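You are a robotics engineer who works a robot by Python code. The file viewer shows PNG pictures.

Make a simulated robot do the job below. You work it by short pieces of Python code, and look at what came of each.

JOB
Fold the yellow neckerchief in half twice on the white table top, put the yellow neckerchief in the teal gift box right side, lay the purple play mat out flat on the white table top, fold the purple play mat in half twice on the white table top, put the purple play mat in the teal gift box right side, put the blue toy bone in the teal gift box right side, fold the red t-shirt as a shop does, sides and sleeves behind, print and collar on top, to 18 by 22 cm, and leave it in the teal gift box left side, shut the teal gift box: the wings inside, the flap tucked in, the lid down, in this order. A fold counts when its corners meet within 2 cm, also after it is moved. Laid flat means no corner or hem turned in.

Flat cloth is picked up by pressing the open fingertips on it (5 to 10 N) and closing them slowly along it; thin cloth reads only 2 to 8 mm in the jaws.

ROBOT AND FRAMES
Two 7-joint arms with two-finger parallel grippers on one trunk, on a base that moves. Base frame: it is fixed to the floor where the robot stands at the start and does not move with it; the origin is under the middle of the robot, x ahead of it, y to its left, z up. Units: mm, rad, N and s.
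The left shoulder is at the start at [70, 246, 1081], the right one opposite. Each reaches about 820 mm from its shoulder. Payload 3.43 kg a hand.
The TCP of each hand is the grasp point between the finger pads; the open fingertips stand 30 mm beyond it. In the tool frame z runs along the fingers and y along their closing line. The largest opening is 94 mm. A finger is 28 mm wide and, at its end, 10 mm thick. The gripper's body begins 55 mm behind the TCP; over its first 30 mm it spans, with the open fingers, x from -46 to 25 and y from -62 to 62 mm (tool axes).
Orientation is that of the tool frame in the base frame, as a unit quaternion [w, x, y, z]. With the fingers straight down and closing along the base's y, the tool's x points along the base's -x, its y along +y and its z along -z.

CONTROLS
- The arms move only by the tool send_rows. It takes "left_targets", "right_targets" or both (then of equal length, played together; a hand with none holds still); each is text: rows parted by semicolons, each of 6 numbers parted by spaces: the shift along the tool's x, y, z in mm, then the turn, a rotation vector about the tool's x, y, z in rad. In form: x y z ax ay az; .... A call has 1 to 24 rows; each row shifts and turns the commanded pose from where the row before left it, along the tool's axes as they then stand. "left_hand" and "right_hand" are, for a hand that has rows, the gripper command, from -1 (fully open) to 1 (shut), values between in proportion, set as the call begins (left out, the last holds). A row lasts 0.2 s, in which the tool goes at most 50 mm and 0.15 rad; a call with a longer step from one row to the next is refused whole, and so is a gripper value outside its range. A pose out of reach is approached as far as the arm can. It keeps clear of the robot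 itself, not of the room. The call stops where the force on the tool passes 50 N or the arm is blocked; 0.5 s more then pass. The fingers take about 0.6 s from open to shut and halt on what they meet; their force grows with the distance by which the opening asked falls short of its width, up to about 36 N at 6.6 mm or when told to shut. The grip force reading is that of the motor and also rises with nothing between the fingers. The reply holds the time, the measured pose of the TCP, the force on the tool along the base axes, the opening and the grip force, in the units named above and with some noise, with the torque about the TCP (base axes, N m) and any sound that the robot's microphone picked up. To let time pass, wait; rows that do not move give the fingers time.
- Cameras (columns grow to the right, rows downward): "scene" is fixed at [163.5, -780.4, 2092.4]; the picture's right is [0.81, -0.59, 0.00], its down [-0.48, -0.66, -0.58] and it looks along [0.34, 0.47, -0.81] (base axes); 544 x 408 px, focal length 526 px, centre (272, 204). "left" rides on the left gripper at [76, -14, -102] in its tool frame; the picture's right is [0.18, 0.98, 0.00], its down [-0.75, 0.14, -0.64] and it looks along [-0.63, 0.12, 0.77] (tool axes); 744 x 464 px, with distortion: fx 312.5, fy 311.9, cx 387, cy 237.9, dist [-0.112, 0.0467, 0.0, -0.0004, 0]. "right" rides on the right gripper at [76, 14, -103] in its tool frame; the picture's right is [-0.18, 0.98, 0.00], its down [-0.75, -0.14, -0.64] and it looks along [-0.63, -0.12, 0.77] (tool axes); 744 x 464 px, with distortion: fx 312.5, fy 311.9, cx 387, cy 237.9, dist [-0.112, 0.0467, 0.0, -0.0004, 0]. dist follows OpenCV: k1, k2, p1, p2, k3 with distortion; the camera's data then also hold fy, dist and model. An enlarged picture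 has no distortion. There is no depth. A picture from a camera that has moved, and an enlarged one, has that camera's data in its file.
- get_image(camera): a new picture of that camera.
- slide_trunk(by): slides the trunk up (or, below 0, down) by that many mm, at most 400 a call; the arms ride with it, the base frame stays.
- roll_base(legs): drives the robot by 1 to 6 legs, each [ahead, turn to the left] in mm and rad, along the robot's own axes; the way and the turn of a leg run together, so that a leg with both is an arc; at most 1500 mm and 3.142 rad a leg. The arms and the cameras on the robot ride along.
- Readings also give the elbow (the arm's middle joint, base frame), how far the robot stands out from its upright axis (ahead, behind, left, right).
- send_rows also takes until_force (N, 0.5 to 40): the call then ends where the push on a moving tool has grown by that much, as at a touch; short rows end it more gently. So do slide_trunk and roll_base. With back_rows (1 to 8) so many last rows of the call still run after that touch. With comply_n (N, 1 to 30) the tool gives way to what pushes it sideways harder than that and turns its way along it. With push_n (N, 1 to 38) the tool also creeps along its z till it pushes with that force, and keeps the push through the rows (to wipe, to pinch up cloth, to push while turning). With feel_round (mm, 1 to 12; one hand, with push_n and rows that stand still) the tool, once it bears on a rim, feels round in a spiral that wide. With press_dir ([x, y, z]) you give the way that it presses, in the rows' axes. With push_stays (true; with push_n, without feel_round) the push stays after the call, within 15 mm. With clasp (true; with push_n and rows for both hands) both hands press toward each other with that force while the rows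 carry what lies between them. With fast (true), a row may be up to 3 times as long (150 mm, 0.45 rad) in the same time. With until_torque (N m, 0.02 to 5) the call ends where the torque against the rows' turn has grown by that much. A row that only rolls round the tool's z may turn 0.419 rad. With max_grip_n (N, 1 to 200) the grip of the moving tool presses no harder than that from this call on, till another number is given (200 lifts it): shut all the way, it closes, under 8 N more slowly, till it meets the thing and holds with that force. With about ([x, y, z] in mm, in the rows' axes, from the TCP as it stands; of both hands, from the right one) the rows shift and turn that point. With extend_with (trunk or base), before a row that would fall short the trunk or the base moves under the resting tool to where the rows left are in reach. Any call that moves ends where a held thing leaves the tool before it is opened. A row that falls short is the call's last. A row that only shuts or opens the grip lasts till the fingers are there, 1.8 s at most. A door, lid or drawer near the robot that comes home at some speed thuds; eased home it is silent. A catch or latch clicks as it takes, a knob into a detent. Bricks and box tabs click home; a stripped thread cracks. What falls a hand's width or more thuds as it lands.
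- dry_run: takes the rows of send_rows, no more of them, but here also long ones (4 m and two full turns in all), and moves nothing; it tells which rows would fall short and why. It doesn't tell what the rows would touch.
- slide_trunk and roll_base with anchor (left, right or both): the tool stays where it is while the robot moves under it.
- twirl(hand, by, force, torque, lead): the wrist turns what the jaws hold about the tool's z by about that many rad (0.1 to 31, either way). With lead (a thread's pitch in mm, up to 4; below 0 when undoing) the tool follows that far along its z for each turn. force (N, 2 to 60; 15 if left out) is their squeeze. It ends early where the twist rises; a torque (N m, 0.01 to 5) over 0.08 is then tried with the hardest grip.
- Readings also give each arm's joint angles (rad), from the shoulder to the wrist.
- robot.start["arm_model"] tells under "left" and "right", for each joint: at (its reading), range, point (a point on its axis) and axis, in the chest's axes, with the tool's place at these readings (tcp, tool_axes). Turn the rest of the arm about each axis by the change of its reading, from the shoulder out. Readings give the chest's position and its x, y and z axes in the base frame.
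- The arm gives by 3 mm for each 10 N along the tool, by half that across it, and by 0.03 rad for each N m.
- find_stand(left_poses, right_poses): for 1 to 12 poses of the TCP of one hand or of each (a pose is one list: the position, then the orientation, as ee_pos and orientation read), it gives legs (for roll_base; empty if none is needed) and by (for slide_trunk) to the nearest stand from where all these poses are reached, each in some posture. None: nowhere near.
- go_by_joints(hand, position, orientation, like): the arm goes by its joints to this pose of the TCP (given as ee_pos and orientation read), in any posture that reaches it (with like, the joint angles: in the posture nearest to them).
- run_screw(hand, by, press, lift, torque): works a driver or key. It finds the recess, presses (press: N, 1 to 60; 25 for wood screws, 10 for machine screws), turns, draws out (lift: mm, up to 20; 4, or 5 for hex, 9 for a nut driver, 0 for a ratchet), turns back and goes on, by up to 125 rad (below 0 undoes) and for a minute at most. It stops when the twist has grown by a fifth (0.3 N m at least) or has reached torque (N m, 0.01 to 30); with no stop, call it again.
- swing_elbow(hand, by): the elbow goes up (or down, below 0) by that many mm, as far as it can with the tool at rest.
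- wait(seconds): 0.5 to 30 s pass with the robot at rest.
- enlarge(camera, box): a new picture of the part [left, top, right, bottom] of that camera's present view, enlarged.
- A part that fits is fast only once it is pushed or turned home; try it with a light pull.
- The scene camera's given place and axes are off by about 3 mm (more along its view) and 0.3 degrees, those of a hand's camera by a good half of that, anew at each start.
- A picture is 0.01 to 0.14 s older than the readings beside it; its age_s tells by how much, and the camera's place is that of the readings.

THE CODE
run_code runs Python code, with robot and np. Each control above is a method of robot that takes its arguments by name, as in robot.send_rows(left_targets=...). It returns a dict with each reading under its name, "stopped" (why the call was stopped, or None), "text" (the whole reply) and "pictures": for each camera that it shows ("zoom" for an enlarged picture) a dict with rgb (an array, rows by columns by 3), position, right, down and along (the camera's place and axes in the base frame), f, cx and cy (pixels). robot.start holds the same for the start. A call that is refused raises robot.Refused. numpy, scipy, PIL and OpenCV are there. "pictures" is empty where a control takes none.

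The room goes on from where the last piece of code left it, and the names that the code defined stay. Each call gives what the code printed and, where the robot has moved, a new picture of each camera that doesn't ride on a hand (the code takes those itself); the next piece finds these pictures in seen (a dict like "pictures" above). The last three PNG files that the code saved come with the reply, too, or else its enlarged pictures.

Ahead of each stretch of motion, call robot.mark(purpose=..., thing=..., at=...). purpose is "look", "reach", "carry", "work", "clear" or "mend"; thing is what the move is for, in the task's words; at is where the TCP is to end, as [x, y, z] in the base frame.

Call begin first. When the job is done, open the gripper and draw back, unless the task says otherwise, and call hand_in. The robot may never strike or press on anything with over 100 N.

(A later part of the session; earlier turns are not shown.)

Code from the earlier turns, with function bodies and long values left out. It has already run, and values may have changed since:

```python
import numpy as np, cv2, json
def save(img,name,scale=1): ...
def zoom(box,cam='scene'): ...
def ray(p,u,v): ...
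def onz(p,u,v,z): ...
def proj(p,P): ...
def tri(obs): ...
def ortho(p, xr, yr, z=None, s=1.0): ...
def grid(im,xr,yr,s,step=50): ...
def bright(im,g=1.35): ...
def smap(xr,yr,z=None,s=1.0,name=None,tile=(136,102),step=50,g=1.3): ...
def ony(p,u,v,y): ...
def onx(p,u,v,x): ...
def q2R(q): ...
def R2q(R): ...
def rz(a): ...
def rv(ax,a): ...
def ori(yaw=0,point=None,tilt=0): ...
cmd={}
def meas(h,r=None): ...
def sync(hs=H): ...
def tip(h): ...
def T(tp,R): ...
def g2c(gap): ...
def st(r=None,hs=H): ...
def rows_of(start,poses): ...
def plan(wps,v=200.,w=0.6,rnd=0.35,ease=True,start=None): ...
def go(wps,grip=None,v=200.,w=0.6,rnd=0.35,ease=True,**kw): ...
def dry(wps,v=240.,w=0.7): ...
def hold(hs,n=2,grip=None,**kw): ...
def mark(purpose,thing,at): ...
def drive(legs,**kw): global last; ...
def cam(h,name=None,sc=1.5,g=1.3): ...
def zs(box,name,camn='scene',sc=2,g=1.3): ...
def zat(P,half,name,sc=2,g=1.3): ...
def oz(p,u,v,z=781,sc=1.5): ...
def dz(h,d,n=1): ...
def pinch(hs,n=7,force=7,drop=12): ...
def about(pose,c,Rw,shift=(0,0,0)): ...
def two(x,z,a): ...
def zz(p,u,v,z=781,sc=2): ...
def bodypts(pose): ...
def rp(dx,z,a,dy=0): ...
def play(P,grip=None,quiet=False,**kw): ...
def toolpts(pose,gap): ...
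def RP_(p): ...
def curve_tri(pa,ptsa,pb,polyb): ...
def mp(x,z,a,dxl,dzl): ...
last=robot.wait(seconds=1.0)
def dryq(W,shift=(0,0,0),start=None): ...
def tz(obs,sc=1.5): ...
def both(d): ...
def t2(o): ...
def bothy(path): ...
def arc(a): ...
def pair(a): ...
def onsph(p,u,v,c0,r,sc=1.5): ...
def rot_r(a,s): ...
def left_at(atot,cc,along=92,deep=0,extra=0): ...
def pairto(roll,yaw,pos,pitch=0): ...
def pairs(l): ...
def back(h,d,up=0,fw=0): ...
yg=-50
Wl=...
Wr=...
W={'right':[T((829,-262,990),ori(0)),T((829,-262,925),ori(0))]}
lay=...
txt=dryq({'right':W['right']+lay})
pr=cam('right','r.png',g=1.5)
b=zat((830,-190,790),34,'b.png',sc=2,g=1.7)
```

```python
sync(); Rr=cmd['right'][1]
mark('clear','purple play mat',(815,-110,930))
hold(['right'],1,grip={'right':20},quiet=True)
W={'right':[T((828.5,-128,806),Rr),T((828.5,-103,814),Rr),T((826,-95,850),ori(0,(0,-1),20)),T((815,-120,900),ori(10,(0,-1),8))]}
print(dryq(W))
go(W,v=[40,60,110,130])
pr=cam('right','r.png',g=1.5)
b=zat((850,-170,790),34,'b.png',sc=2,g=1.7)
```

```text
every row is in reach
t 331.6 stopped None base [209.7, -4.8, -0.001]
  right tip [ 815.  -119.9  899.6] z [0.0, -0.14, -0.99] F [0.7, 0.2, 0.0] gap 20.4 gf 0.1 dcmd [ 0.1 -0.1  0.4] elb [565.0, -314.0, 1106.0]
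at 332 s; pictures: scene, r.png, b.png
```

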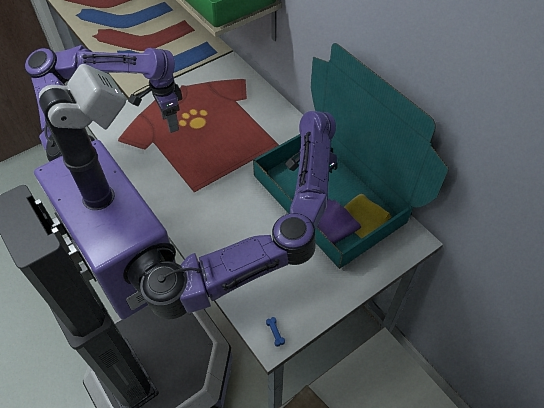

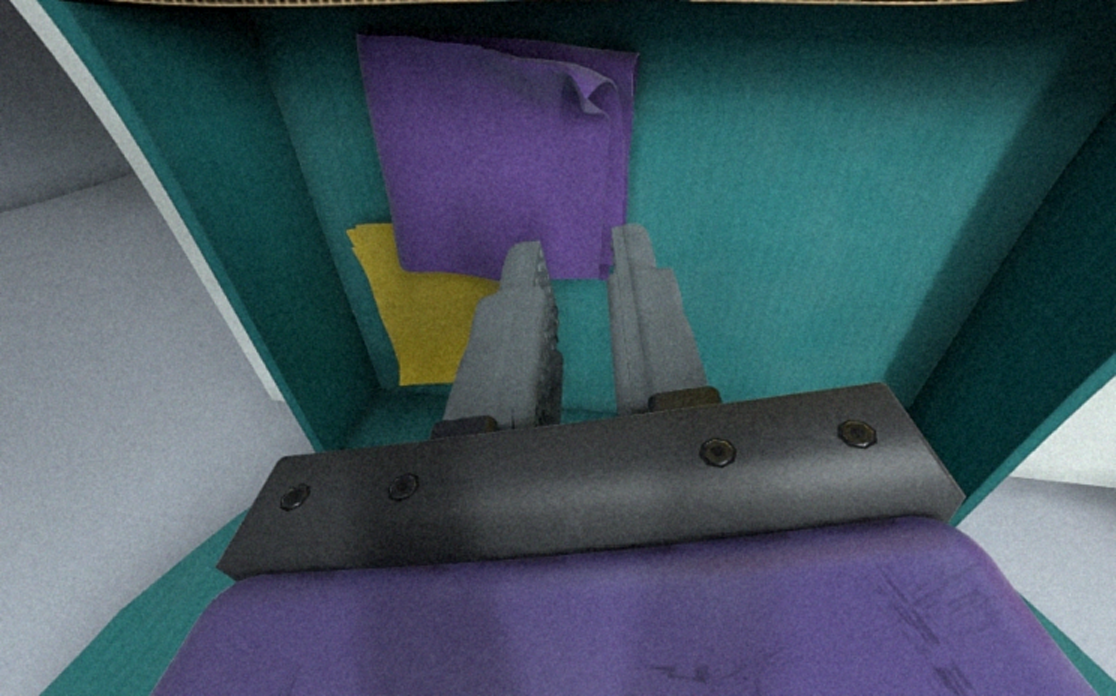

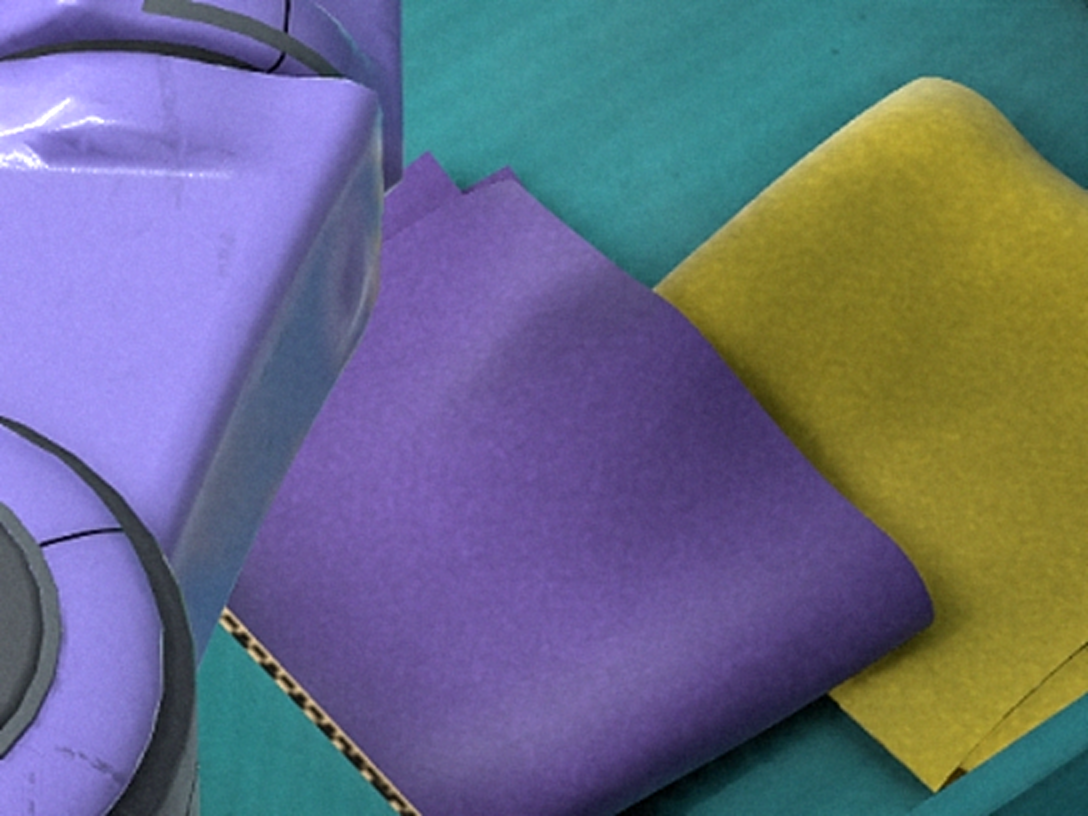

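```python
b=zat((872,-122,786),11,'b.png',sc=2,g=1.8)
a=zs([385,160,425,195],'a.png','right',sc=1.5,g=1.9)
```

```text
at 332 s; pictures: b.png, a.png
```

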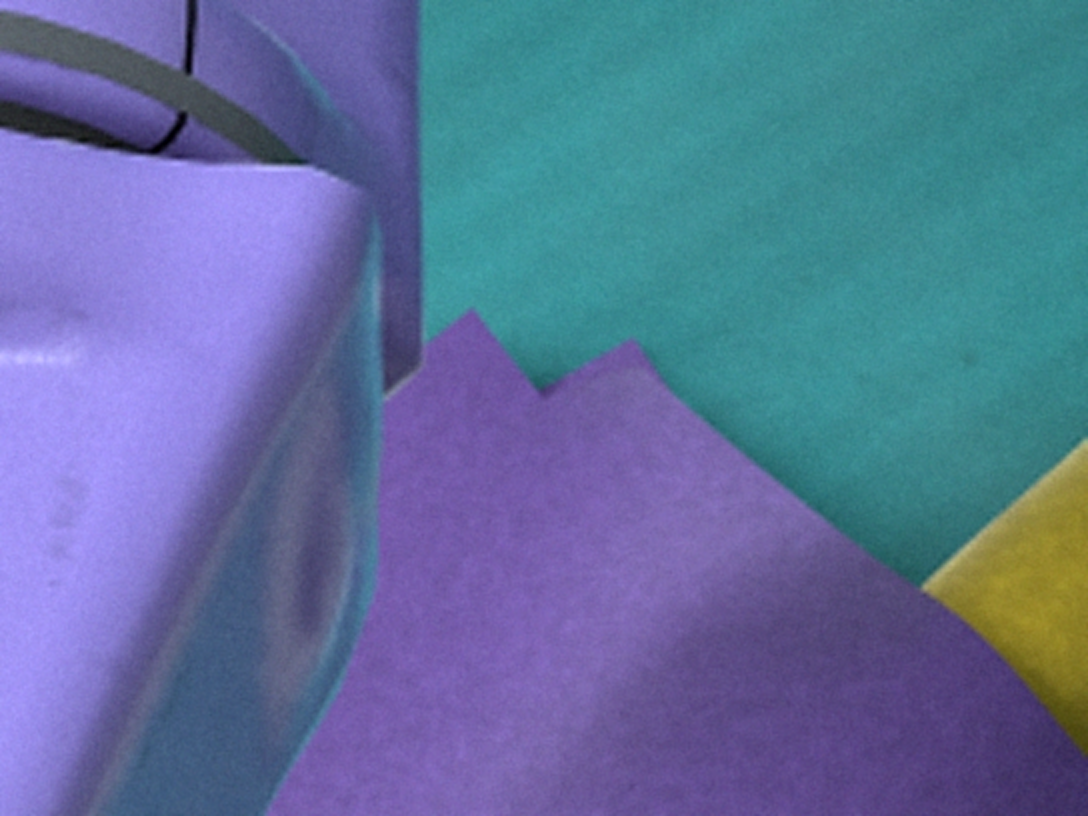

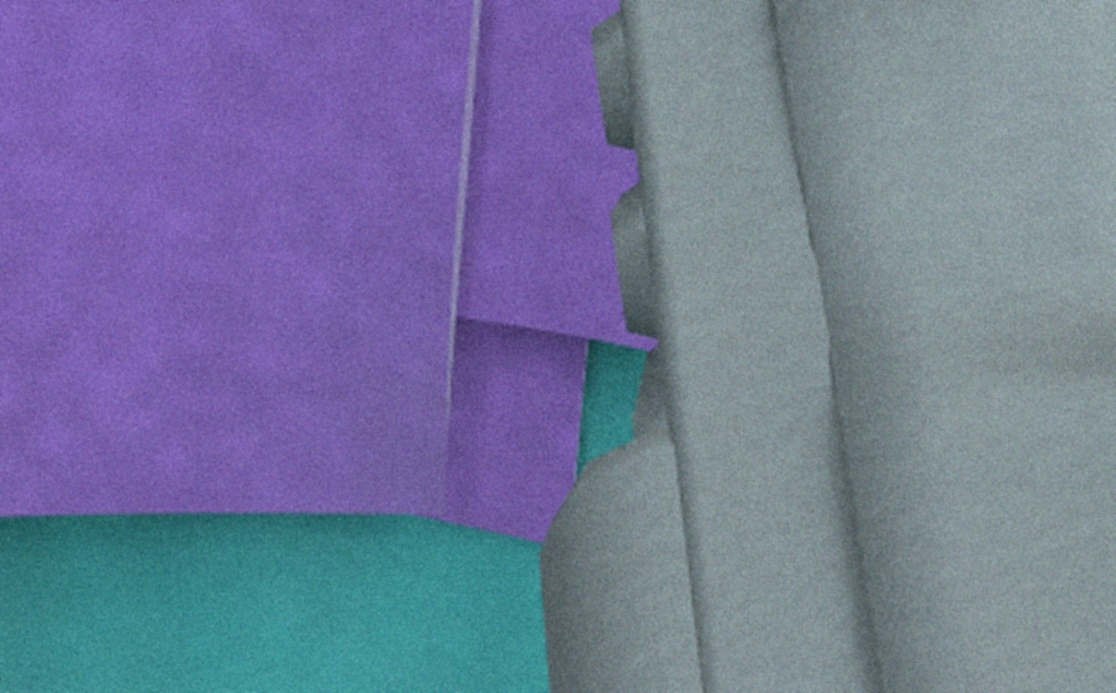

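```python
print('RU',t2([(a,442,518,1.5),(b,645,368,2)]),'LU',t2([(a,573,548,1.5),(b,632,340,2)]))
for z in (785,788,791): print(z,'RL',zz(b,473,309,z).round(1),'RU',zz(b,645,368,z).round(1),'LU',zz(b,632,340,z).round(1),'| RL edge (hand)',oz(a,655,348,z).round(1))
c=zat((485,-352,790),20,'c.png',sc=2,g=1.4)
```

```text
RU (array([ 879. , -125.2,  793.3]), [0.3, 0.3]) LU (array([ 882.8, -119.5,  788.7]), [0.2, 0.2])
785 RL [ 875.  -105.7  785. ] RU [ 883.9 -120.9  785. ] LU [ 885.  -117.6  785. ] | RL edge (hand) [ 874.1 -116.4  785. ]
788 RL [ 873.4 -107.3  788. ] RU [ 882.2 -122.4  788. ] LU [ 883.4 -119.1  788. ] | RL edge (hand) [ 872.4 -116.2  788. ]
791 RL [ 871.8 -108.8  791. ] RU [ 880.6 -123.9  791. ] LU [ 881.7 -120.6  791. ] | RL edge (hand) [ 870.8 -116.   791. ]
at 332 s; pictures: c.png
```

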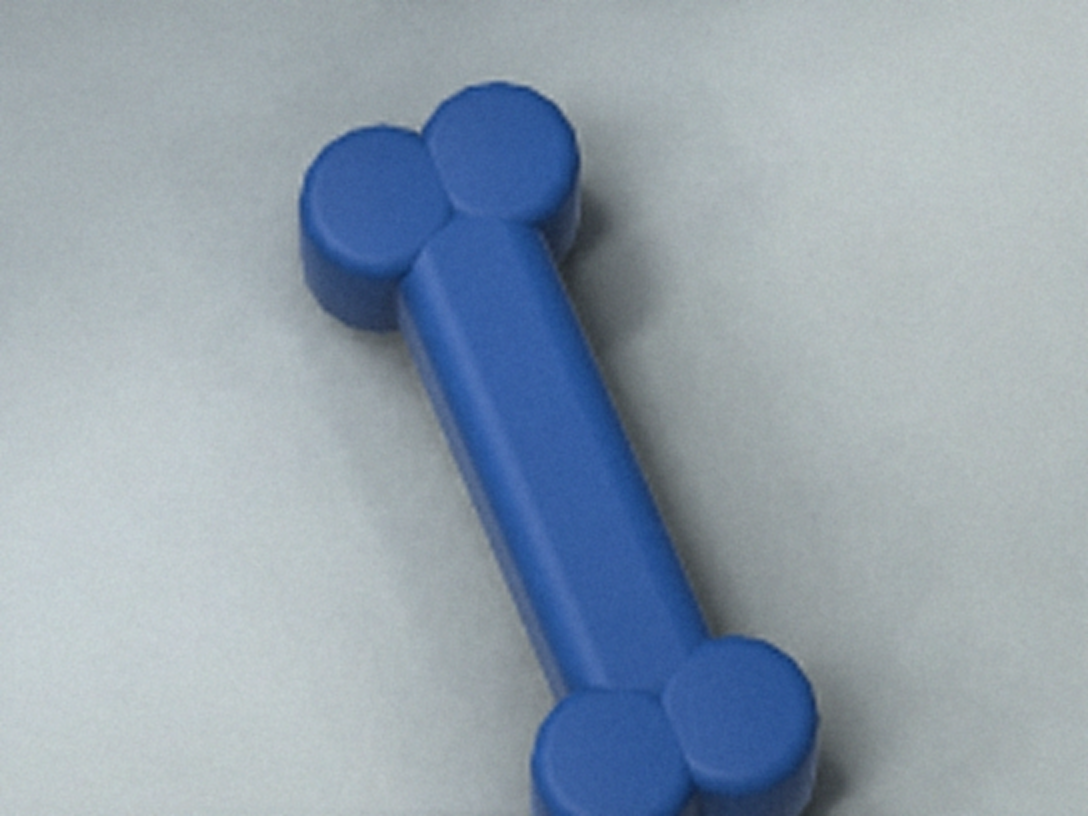

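```python
print('RU edge',oz(a,478,0,789).round(1),oz(pr,607,180,789).round(1),'RL edge',oz(pr,626,215,787).round(1),oz(pr,628,180,787).round(1))
Rn=ori(0,(0,-1),4.7)
W={'right':[T((850,-126,830),Rn),T((857,-126.5,801),Rn)]}
print(dryq(W)); mark('mend','purple play mat',(857,-124,831))
go(W,grip={'right':24},v=[110,60])
a=zs([320,110,450,230],'a.png','right',sc=1.5,g=1.9)
print(tip('right'))
```

```text
RU edge [ 855.6 -124.4  789. ] [ 821.2 -122.2  789. ] RL edge [ 840.8 -111.5  787. ] [ 821.4 -111.3  787. ]
every row is in reach
t 333.8 stopped None base [209.7, -4.8, -0.001]
  right tip [ 856.6 -126.4  800.7] z [0.0, -0.08, -1.0] F [0.4, 0.4, 0.7] gap 24.5 gf 0.1 dcmd [ 0.4 -0.1  0.3] elb [571.0, -282.0, 1053.0]
[ 856.6 -126.4  800.7]
at 334 s; pictures: scene, a.png
```

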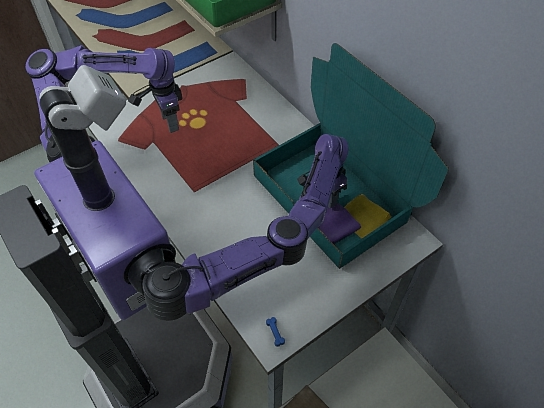

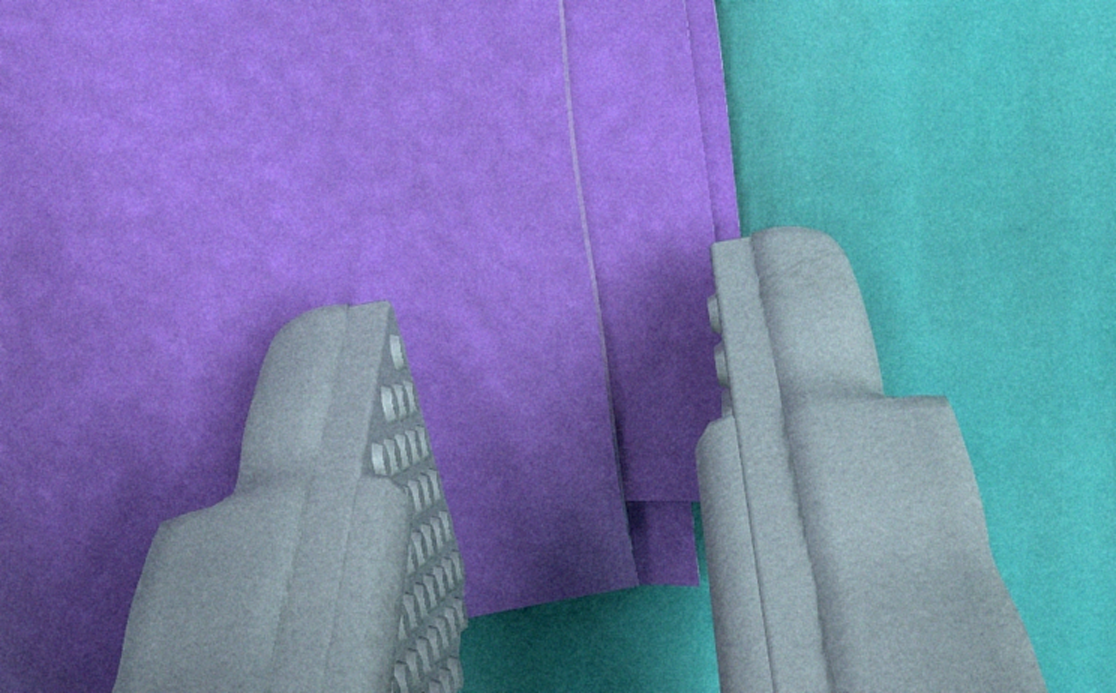

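```python
print('RU',oz(a,637,585,790).round(1),'LU',oz(a,699,587,784.5).round(1),'RL O',oz(a,690,500,787).round(1),'RL end',oz(a,712,235,787).round(1),'LL end',oz(a,738,230,785.5).round(1),'RU end',oz(a,595,280,789).round(1))
print('pad',oz(a,714,243,799.7).round(1),oz(a,389,302,801.7).round(1))
```

```text
RU [ 880.9 -125.1  790. ] LU [ 885.8 -119.7  784.5] RL O [ 873.6 -118.8  787. ] RL end [ 846.7 -113.2  787. ] LL end [ 847.3 -111.   785.5] RU end [ 848.5 -123.7  789. ]
pad [ 841.7 -112.1  799.7] [ 842.  -138.9  801.7]
at 334 s; pictures: none, as the robot has not moved
```

```python
sync(['right'])
play({'right':dz('right',[1.5,-4.2,-5],2)+dz('right',[1.5,-4.2,-5],1)},quiet=True)
hold(['right'],2,quiet=True); M0=np.array(last['right_moment']); F0=np.array(last['right_wrist_force'])
play({'right':dz('right',[0,0,-12],4)},until_force=3.5,quiet=True); print('touch',tip('right'))
hold(['right'],3,push_n=7,quiet=True); sync(['right'])
def cop(h):
    dM=np.array(last[h+'_moment'])-M0; dF=np.array(last[h+'_wrist_force'])-F0
    r_=tip(h)-meas(h)[0]; Mt=dM-np.cross(r_/1000,dF); return (np.array([-Mt[1],Mt[0]])/dF[2]*1000).round(1),dF.round(1)
print(tip('right'),meas('right')[1][:,2].round(3),cop('right'))
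a=zs([320,110,450,230],'a.png','right',sc=1.5,g=1.9)
```

```text
touch [ 858.4 -131.   788. ]
[ 858.4 -130.8  787.6] [ 0.  -0.1 -1. ] (array([25. , 14.7]), array([-0.7, -0.3,  5.6]))
at 338 s; pictures: scene, a.png
```

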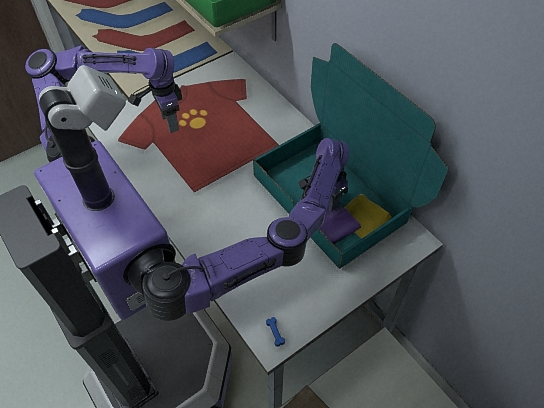

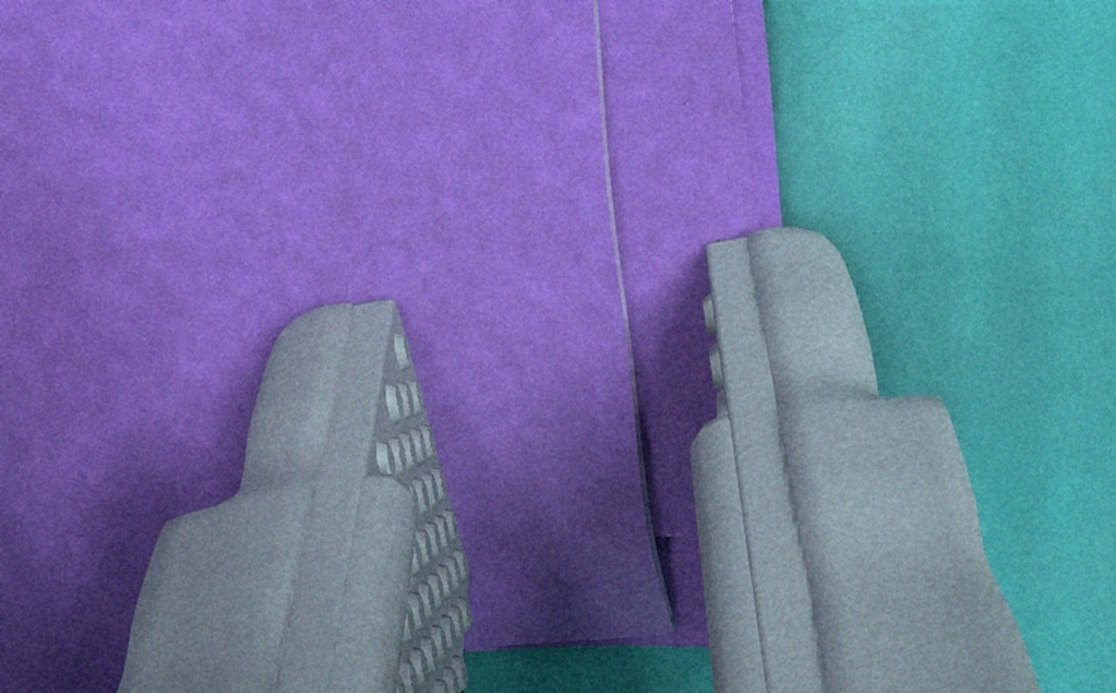

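```python
p,R=cmd['right']; t0=tip('right')
q=about((p,R),t0+np.array([0,15,0]),rv([1,0,0],1.2))
print(q[1][:,2].round(3))
play({'right':[q,q]},push_n=7,quiet=True); sync(['right']); print(cop('right'),tip('right'))
play({'right':dz('right',[0,4,0],2)+dz('right',[0,4,0],1)},grip={'right':16},push_n=7); sync(['right'])
a0=zs([320,110,450,230],'a0.png','right',sc=1.5,g=1.9)
mark('reach','blue toy bone',(800,-200,940))
go({'right':[T(tip('right')+np.array([0,0,18]),Rn),T((850,-150,850),ori(8)),T((830,-175,905),ori(20))]},v=[40,110,140])
pr=cam('right','r.png',g=1.5)
b=zat((872,-122,786),11,'b.png',sc=2,g=1.8)
```

```text
[ 0.  -0.1 -1. ]
(array([ 7.8, -0.1]), array([0.4, 0.4, 6. ])) [ 858.3 -130.9  787.4]
t 339.4 stopped None base [209.7, -4.8, -0.001]
  right tip [ 858.2 -129.1  787.3] z [0.01, -0.06, -1.0] F [1.0, -2.5, 7.2] gap 16.1 gf 0.7 dcmd [0. 0. 0.] elb [570.0, -284.0, 1048.0]
t 341.6 stopped None base [209.7, -4.8, -0.001]
  right tip [ 831.1 -172.8  901.7] z [-0.01, 0.01, -1.0] F [0.4, -0.3, -0.3] gap 15.6 gf 0.0 dcmd [-1.3 -2.   3.3] elb [552.0, -357.0, 1094.0]
at 342 s; pictures: scene, a0.png, r.png, b.png
```

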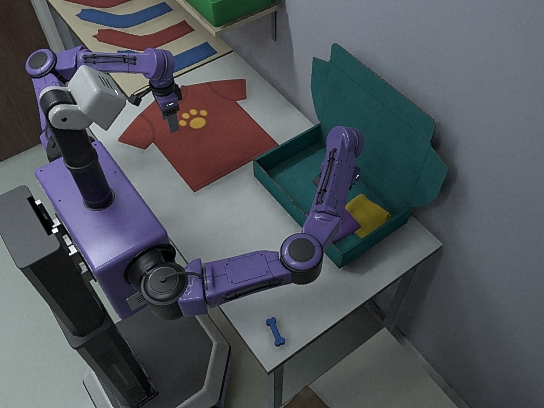

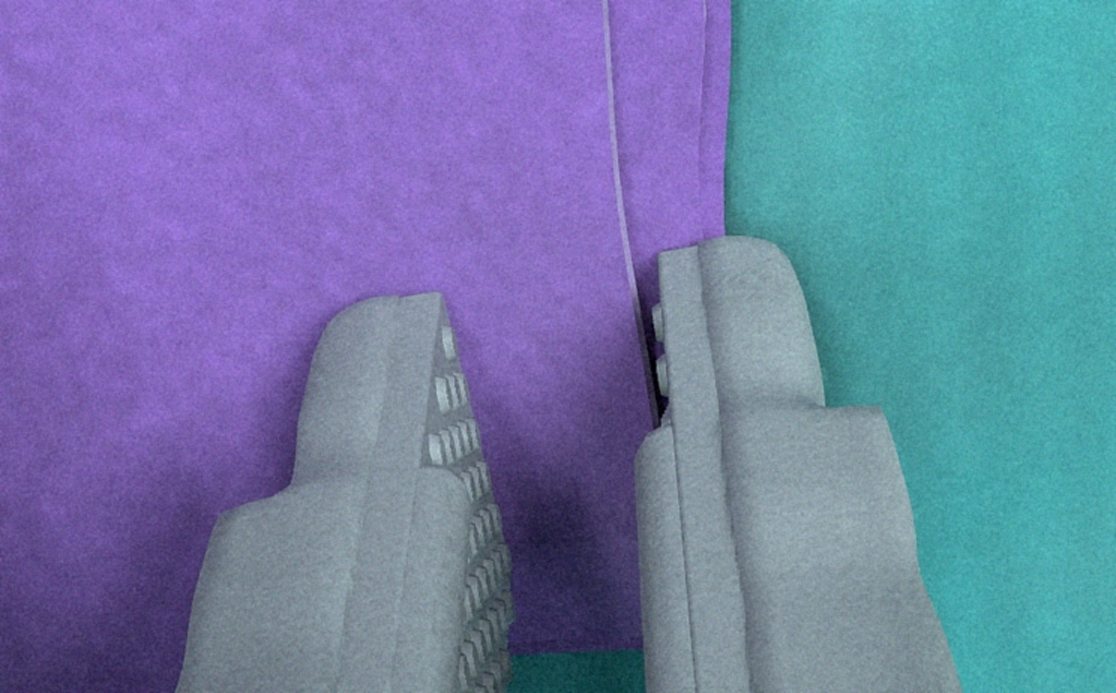

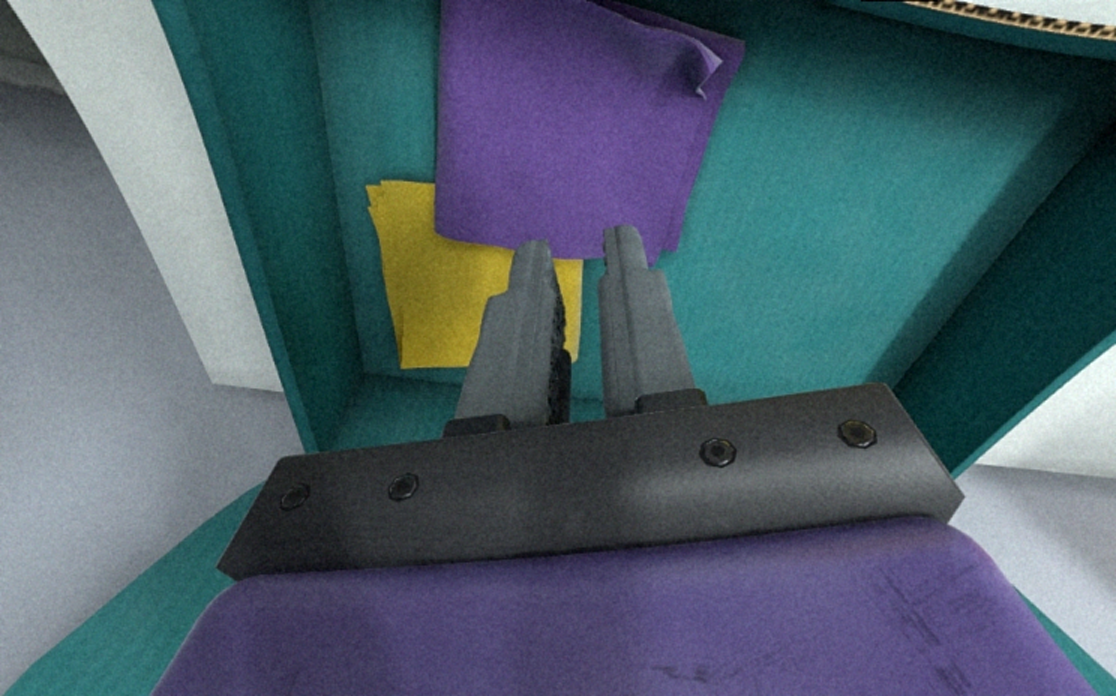

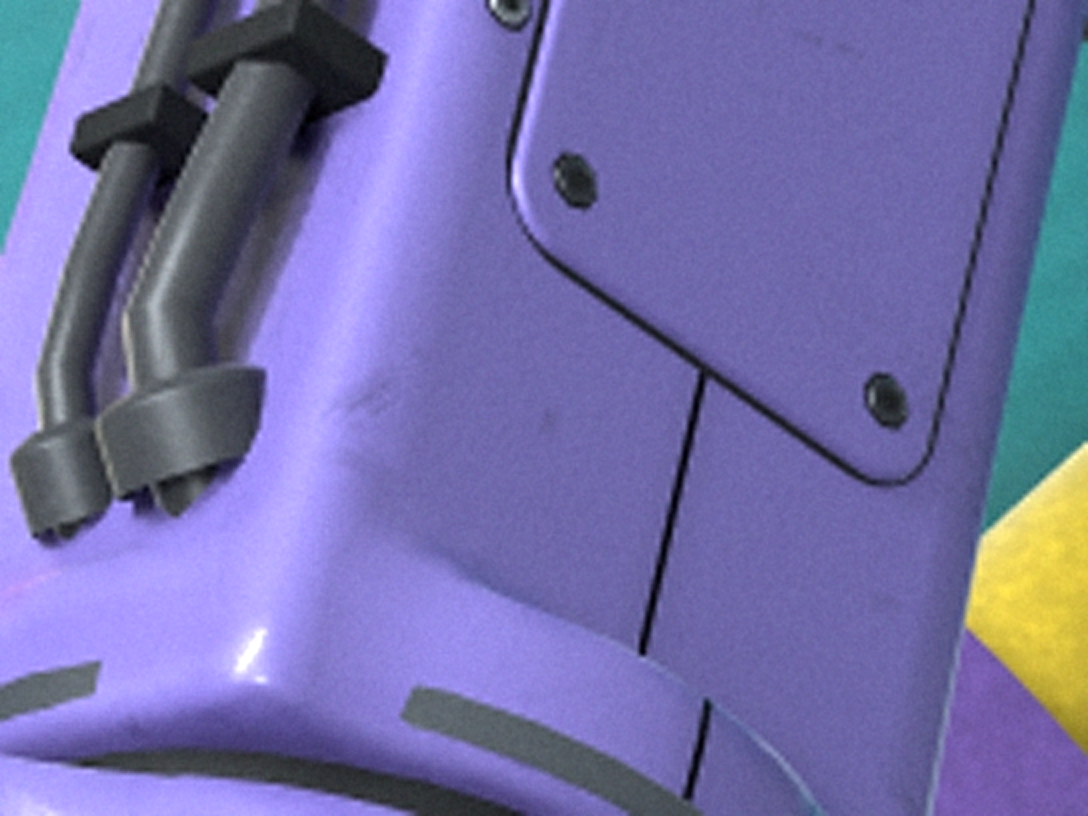

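```python
a=zs([420,150,465,185],'a.png','right',sc=1.5,g=1.9)
a2=zs([232,108,282,148],'a2.png','right',sc=1.5,g=1.6)
```

```text
at 342 s; pictures: a.png, a2.png
```

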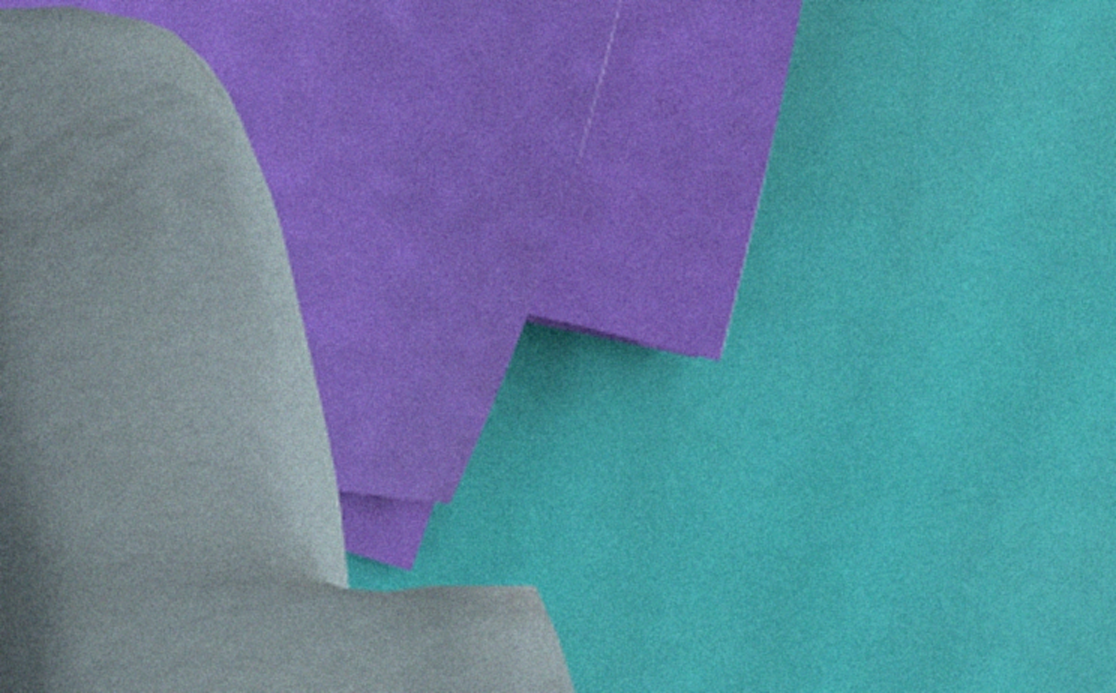

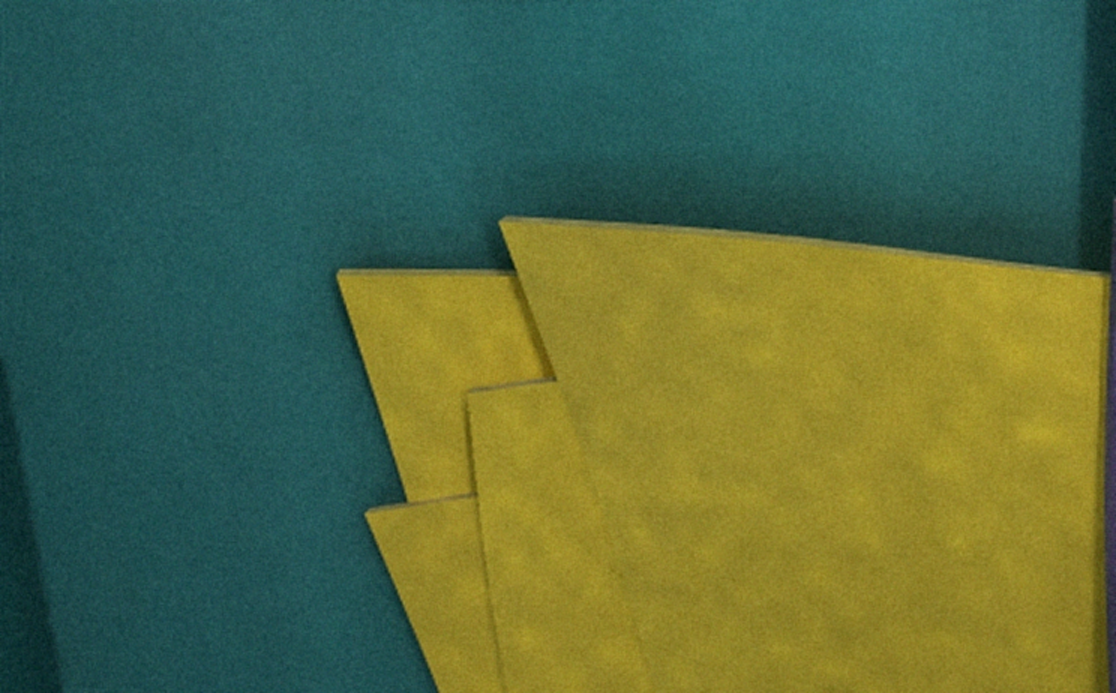

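```python
def spread(Q): print(np.round(Q,1).tolist(),'max',max(np.linalg.norm(p-q) for p in Q for q in Q).round(1))
spread([oz(a,448,504,789.5),oz(a,716,356,786),oz(a,721,360,784.7),oz(a,412,569,784.5)])
spread([oz(a2,500,220,788),oz(a2,467,392,787),oz(a2,366,512,785.7),oz(a2,336,271,784.5)])
for z in (793,796,799):
    K=[zz(c,*uv,z) for uv in ((377,201),(499,153),(610,755),(741,708))]
    print(z,np.round(K,1).tolist())
print('base of knob',zz(c,377,331,780).round(1),zz(c,377,279,795).round(1),zz(c,377,279,793).round(1),zz(c,377,279,797).round(1))
print('shaft',zz(c,470,500,788).round(1),zz(c,625,440,788).round(1))
```

```text
[[879.0, -119.4, 789.5], [871.5, -108.3, 786.0], [872.3, -107.6, 784.7], [885.1, -118.9, 784.5]] max 17.2
[[853.3, -276.7, 788.0], [862.7, -279.7, 787.0], [870.5, -286.0, 785.7], [858.6, -286.3, 784.5]] max 19.6
793 [[484.6, -324.9, 793.0], [497.0, -327.8, 793.0], [469.9, -382.7, 793.0], [482.7, -386.3, 793.0]]
796 [[483.9, -325.9, 796.0], [496.3, -328.9, 796.0], [469.2, -383.7, 796.0], [481.9, -387.2, 796.0]]
799 [[483.1, -327.0, 799.0], [495.5, -329.9, 799.0], [468.5, -384.6, 799.0], [481.2, -388.1, 799.0]]
base of knob [ 480.  -331.2  780. ] [ 479.5 -332.   795. ] [ 480.  -331.3  793. ] [ 479.  -332.7  797. ]
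shaft [ 475.3 -353.   788. ] [ 490.8 -356.8  788. ]
at 342 s; pictures: none, as the robot has not moved
```

```python
print('wall foot',oz(a2,0,360,783.3).round(1),oz(a2,62,690,783.3).round(1),'mat spine',oz(a2,1108,270,792).round(1),oz(pr,436,232,794).round(1))
print('top end edge',oz(a2,640,690,788).round(1))
sync(['right'])
Rk=ori(90,(1,0),2.6)
W={'right':[T((860,-240,885),ori(62)),T((878,-272,835),Rk),T((878,-272.5,806),Rk)]}
txt=dryq(W); print(txt)
if 'every row' in txt:
    mark('mend','yellow neckerchief',(877,-272,836))
    go(W,grip={'right':35},v=[130,100,60],w=0.7)
    a=zs([310,100,460,230],'a.png','right',sc=1.5,g=1.7)
    pr=cam('right','r.png',g=1.5)
```

```text
wall foot [ 866.3 -304.1  783.3] [ 884.  -304.   783.3] mat spine [ 849.6 -246.5  792. ] [ 876.3 -246.   794. ]
top end edge [ 876.9 -272.3  788. ]
every row is in reach
t 344.7 stopped None base [209.7, -4.8, -0.001]
  right tip [ 877.7 -272.9  806.5] z [0.04, -0.0, -1.0] F [0.5, 0.4, 0.3] gap 34.8 gf 0.1 dcmd [ 0.2  0.3 -0.5] elb [545.0, -363.0, 1030.0]
at 345 s; pictures: scene, a.png, r.png
```

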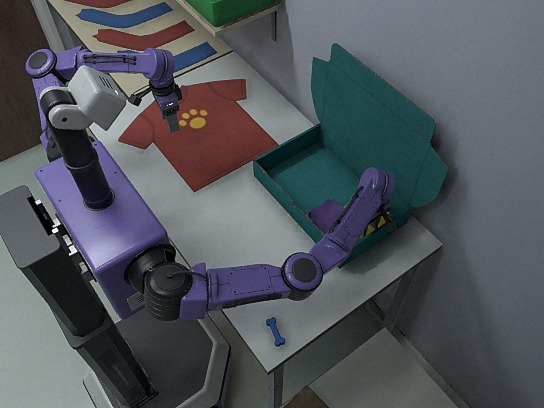

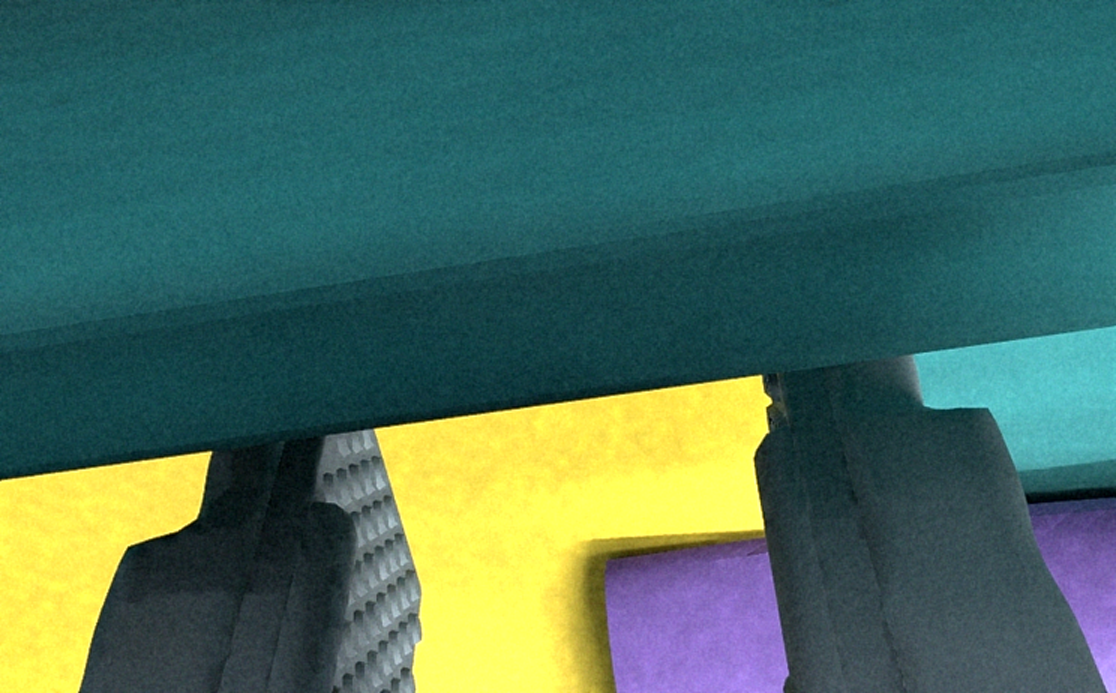

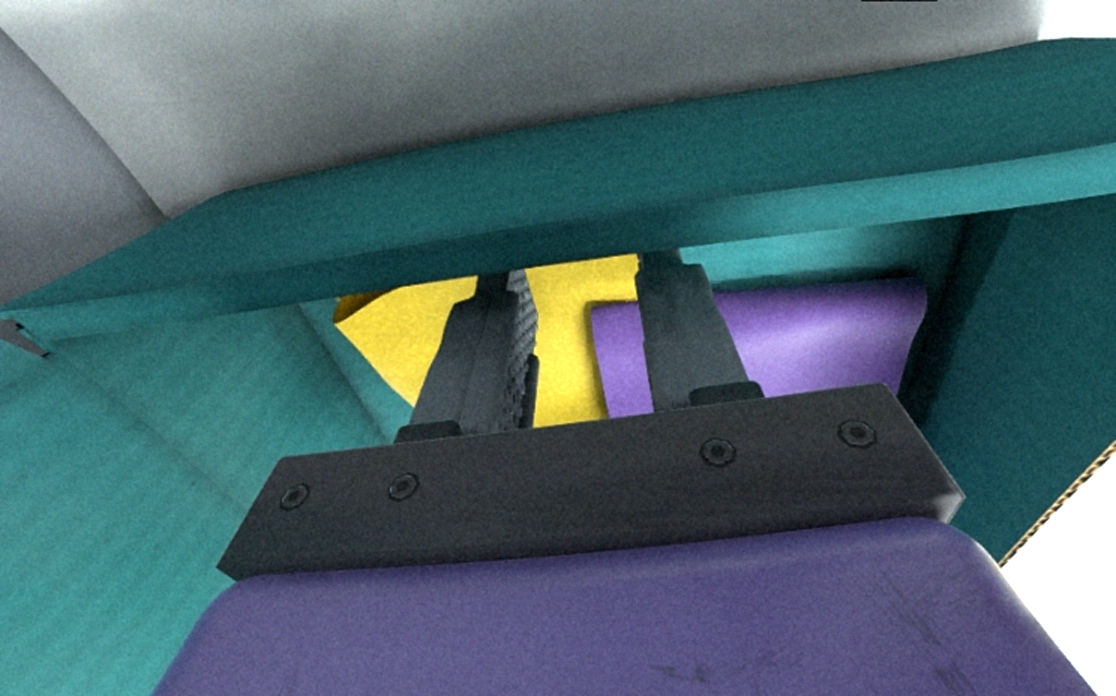

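```python
go({'right':[T((877.7,-267,794),Rk)]},v=50)
hold(['right'],2,quiet=True); M0=np.array(last['right_moment']); F0=np.array(last['right_wrist_force'])
play({'right':dz('right',[0,0,-12],4)},until_force=3.5,quiet=True); print('touch',tip('right'))
hold(['right'],3,push_n=8,quiet=True); sync(['right']); print(tip('right'),cop('right'))
```

```text
t 345.7 stopped None base [209.7, -4.8, -0.001]
  right tip [ 877.2 -267.6  794.4] z [0.04, -0.0, -1.0] F [0.3, 0.1, 0.3] gap 34.8 gf 0.2 dcmd [ 0.4  0.5 -0.4] elb [545.0, -360.0, 1026.0]
touch [ 877.4 -267.7  786.5]
[ 877.5 -267.7  786.1] (array([-11.2,   9.5]), array([ 0.1, -1. ,  6.4]))
at 349 s; pictures: scene
```

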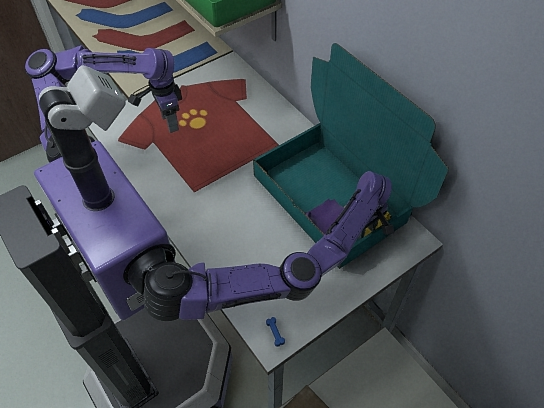

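```python
hold(['right'],3,grip={'right':14},push_n=8); sync(['right'])
mark('reach','blue toy bone',(790,-255,925))
go({'right':[T(tip('right')+np.array([0,0,25]),Rk),T((862,-262,875),ori(86)),T((795,-255,895),ori(80))]},v=[50,120,140])
pr=cam('right','r.png',g=1.5)
u,v=proj(pr,np.array([865,-278,787.])); print(u,v)
a2=zs([int(u-35),int(v-25),int(u+35),int(v+25)],'a2.png','right',sc=1.5,g=1.5)
```

```text
t 349.8 stopped None base [209.7, -4.8, -0.001]
  right tip [ 876.9 -267.3  786.2] z [0.05, -0.0, -1.0] F [-1.5, -0.1, 7.9] gap 12.2 gf 2.3 dcmd [0. 0. 0.] elb [545.0, -359.0, 1023.0]
t 352.0 stopped None base [209.7, -4.8, -0.001]
  right tip [ 796.5 -255.   890.8] z [0.0, -0.0, -1.0] F [1.1, 0.1, -0.1] gap 15.1 gf 0.0 dcmd [-1.5  0.   4.2] elb [511.0, -427.0, 1067.0]
293.1482028148 119.92330715053586
at 352 s; pictures: scene, r.png, a2.png
```

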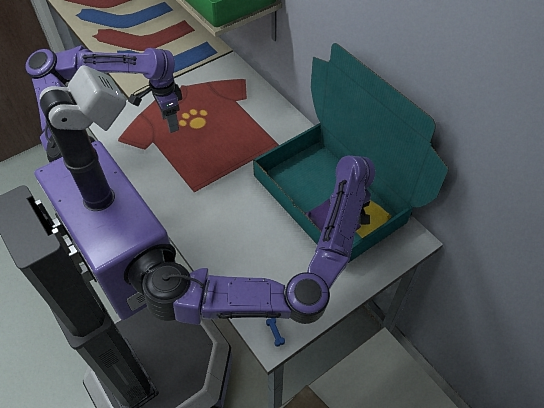

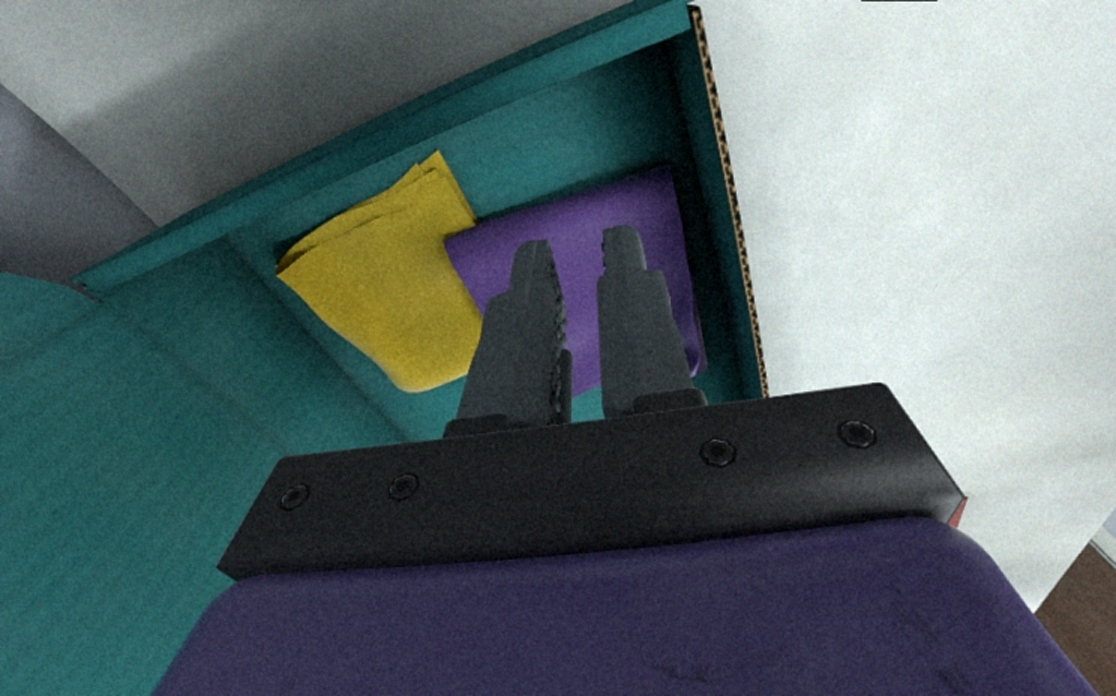

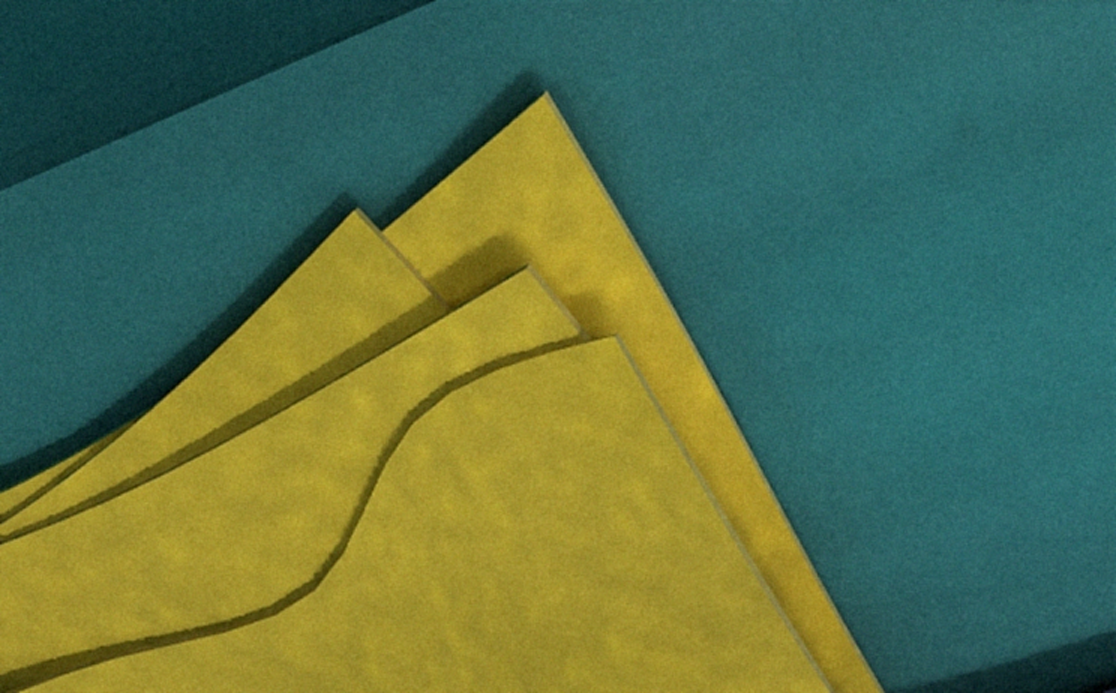

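```python
spread([oz(a2,617,336,787.5),oz(a2,528,265,787),oz(a2,358,208,785.7),oz(a2,547,92,784.5)])
ax=(0.242,0.970)
for lean in (10,14,18):
    RB=ori(76,ax,lean)
    W={'right':[T((640,-320,885),ori(78,ax,lean*0.6)),T(np.array([483.5,-355.4,786])-55*RB[:,2],RB),T((483.5,-355.4,786),RB),T((500,-350,830),RB)]}
    txt=dryq(W); print(lean,txt)
    if 'every row' in txt: break
```

```text
[[861.2, -278.5, 787.5], [864.0, -283.7, 787.0], [872.0, -289.7, 785.7], [858.8, -291.1, 784.5]] max 15.7
10 right hand would fall short: row 2, 3 (row 2: joint 4 at its end (1 is at the shoulder); short by 15.0 mm and 0.0 rad; another posture of the arm reaches the last pose; with extend_with the robot looks for a place from which the rows are in reach)
14 every row is in reach
at 352 s; pictures: scene
```

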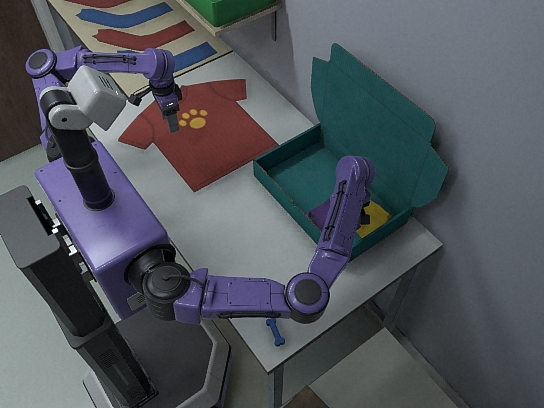

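```python
RB=ori(76,ax,15); Pb=np.array([483.0,-356.5,785.5])
W={'right':[T((640,-320,888),ori(78,ax,9)),T(Pb-45*RB[:,2],RB)]}
txt=dryq(W); print(txt)
if 'every row' in txt:
    mark('reach','blue toy bone',T(Pb,RB)[0])
    go(W,grip={'right':46},v=210)
    pr=cam('right','r.png',g=1.3)
```

```text
every row is in reach
t 354.8 stopped None base [209.7, -4.8, -0.001]
  right tip [ 480.2 -365.8  826.2] z [0.06, 0.25, -0.97] F [0.7, 0.0, 0.1] gap 46.3 gf 0.1 dcmd [ 0.  -2.1  2.7] elb [151.0, -503.0, 1118.0]
at 355 s; pictures: scene, r.png
```

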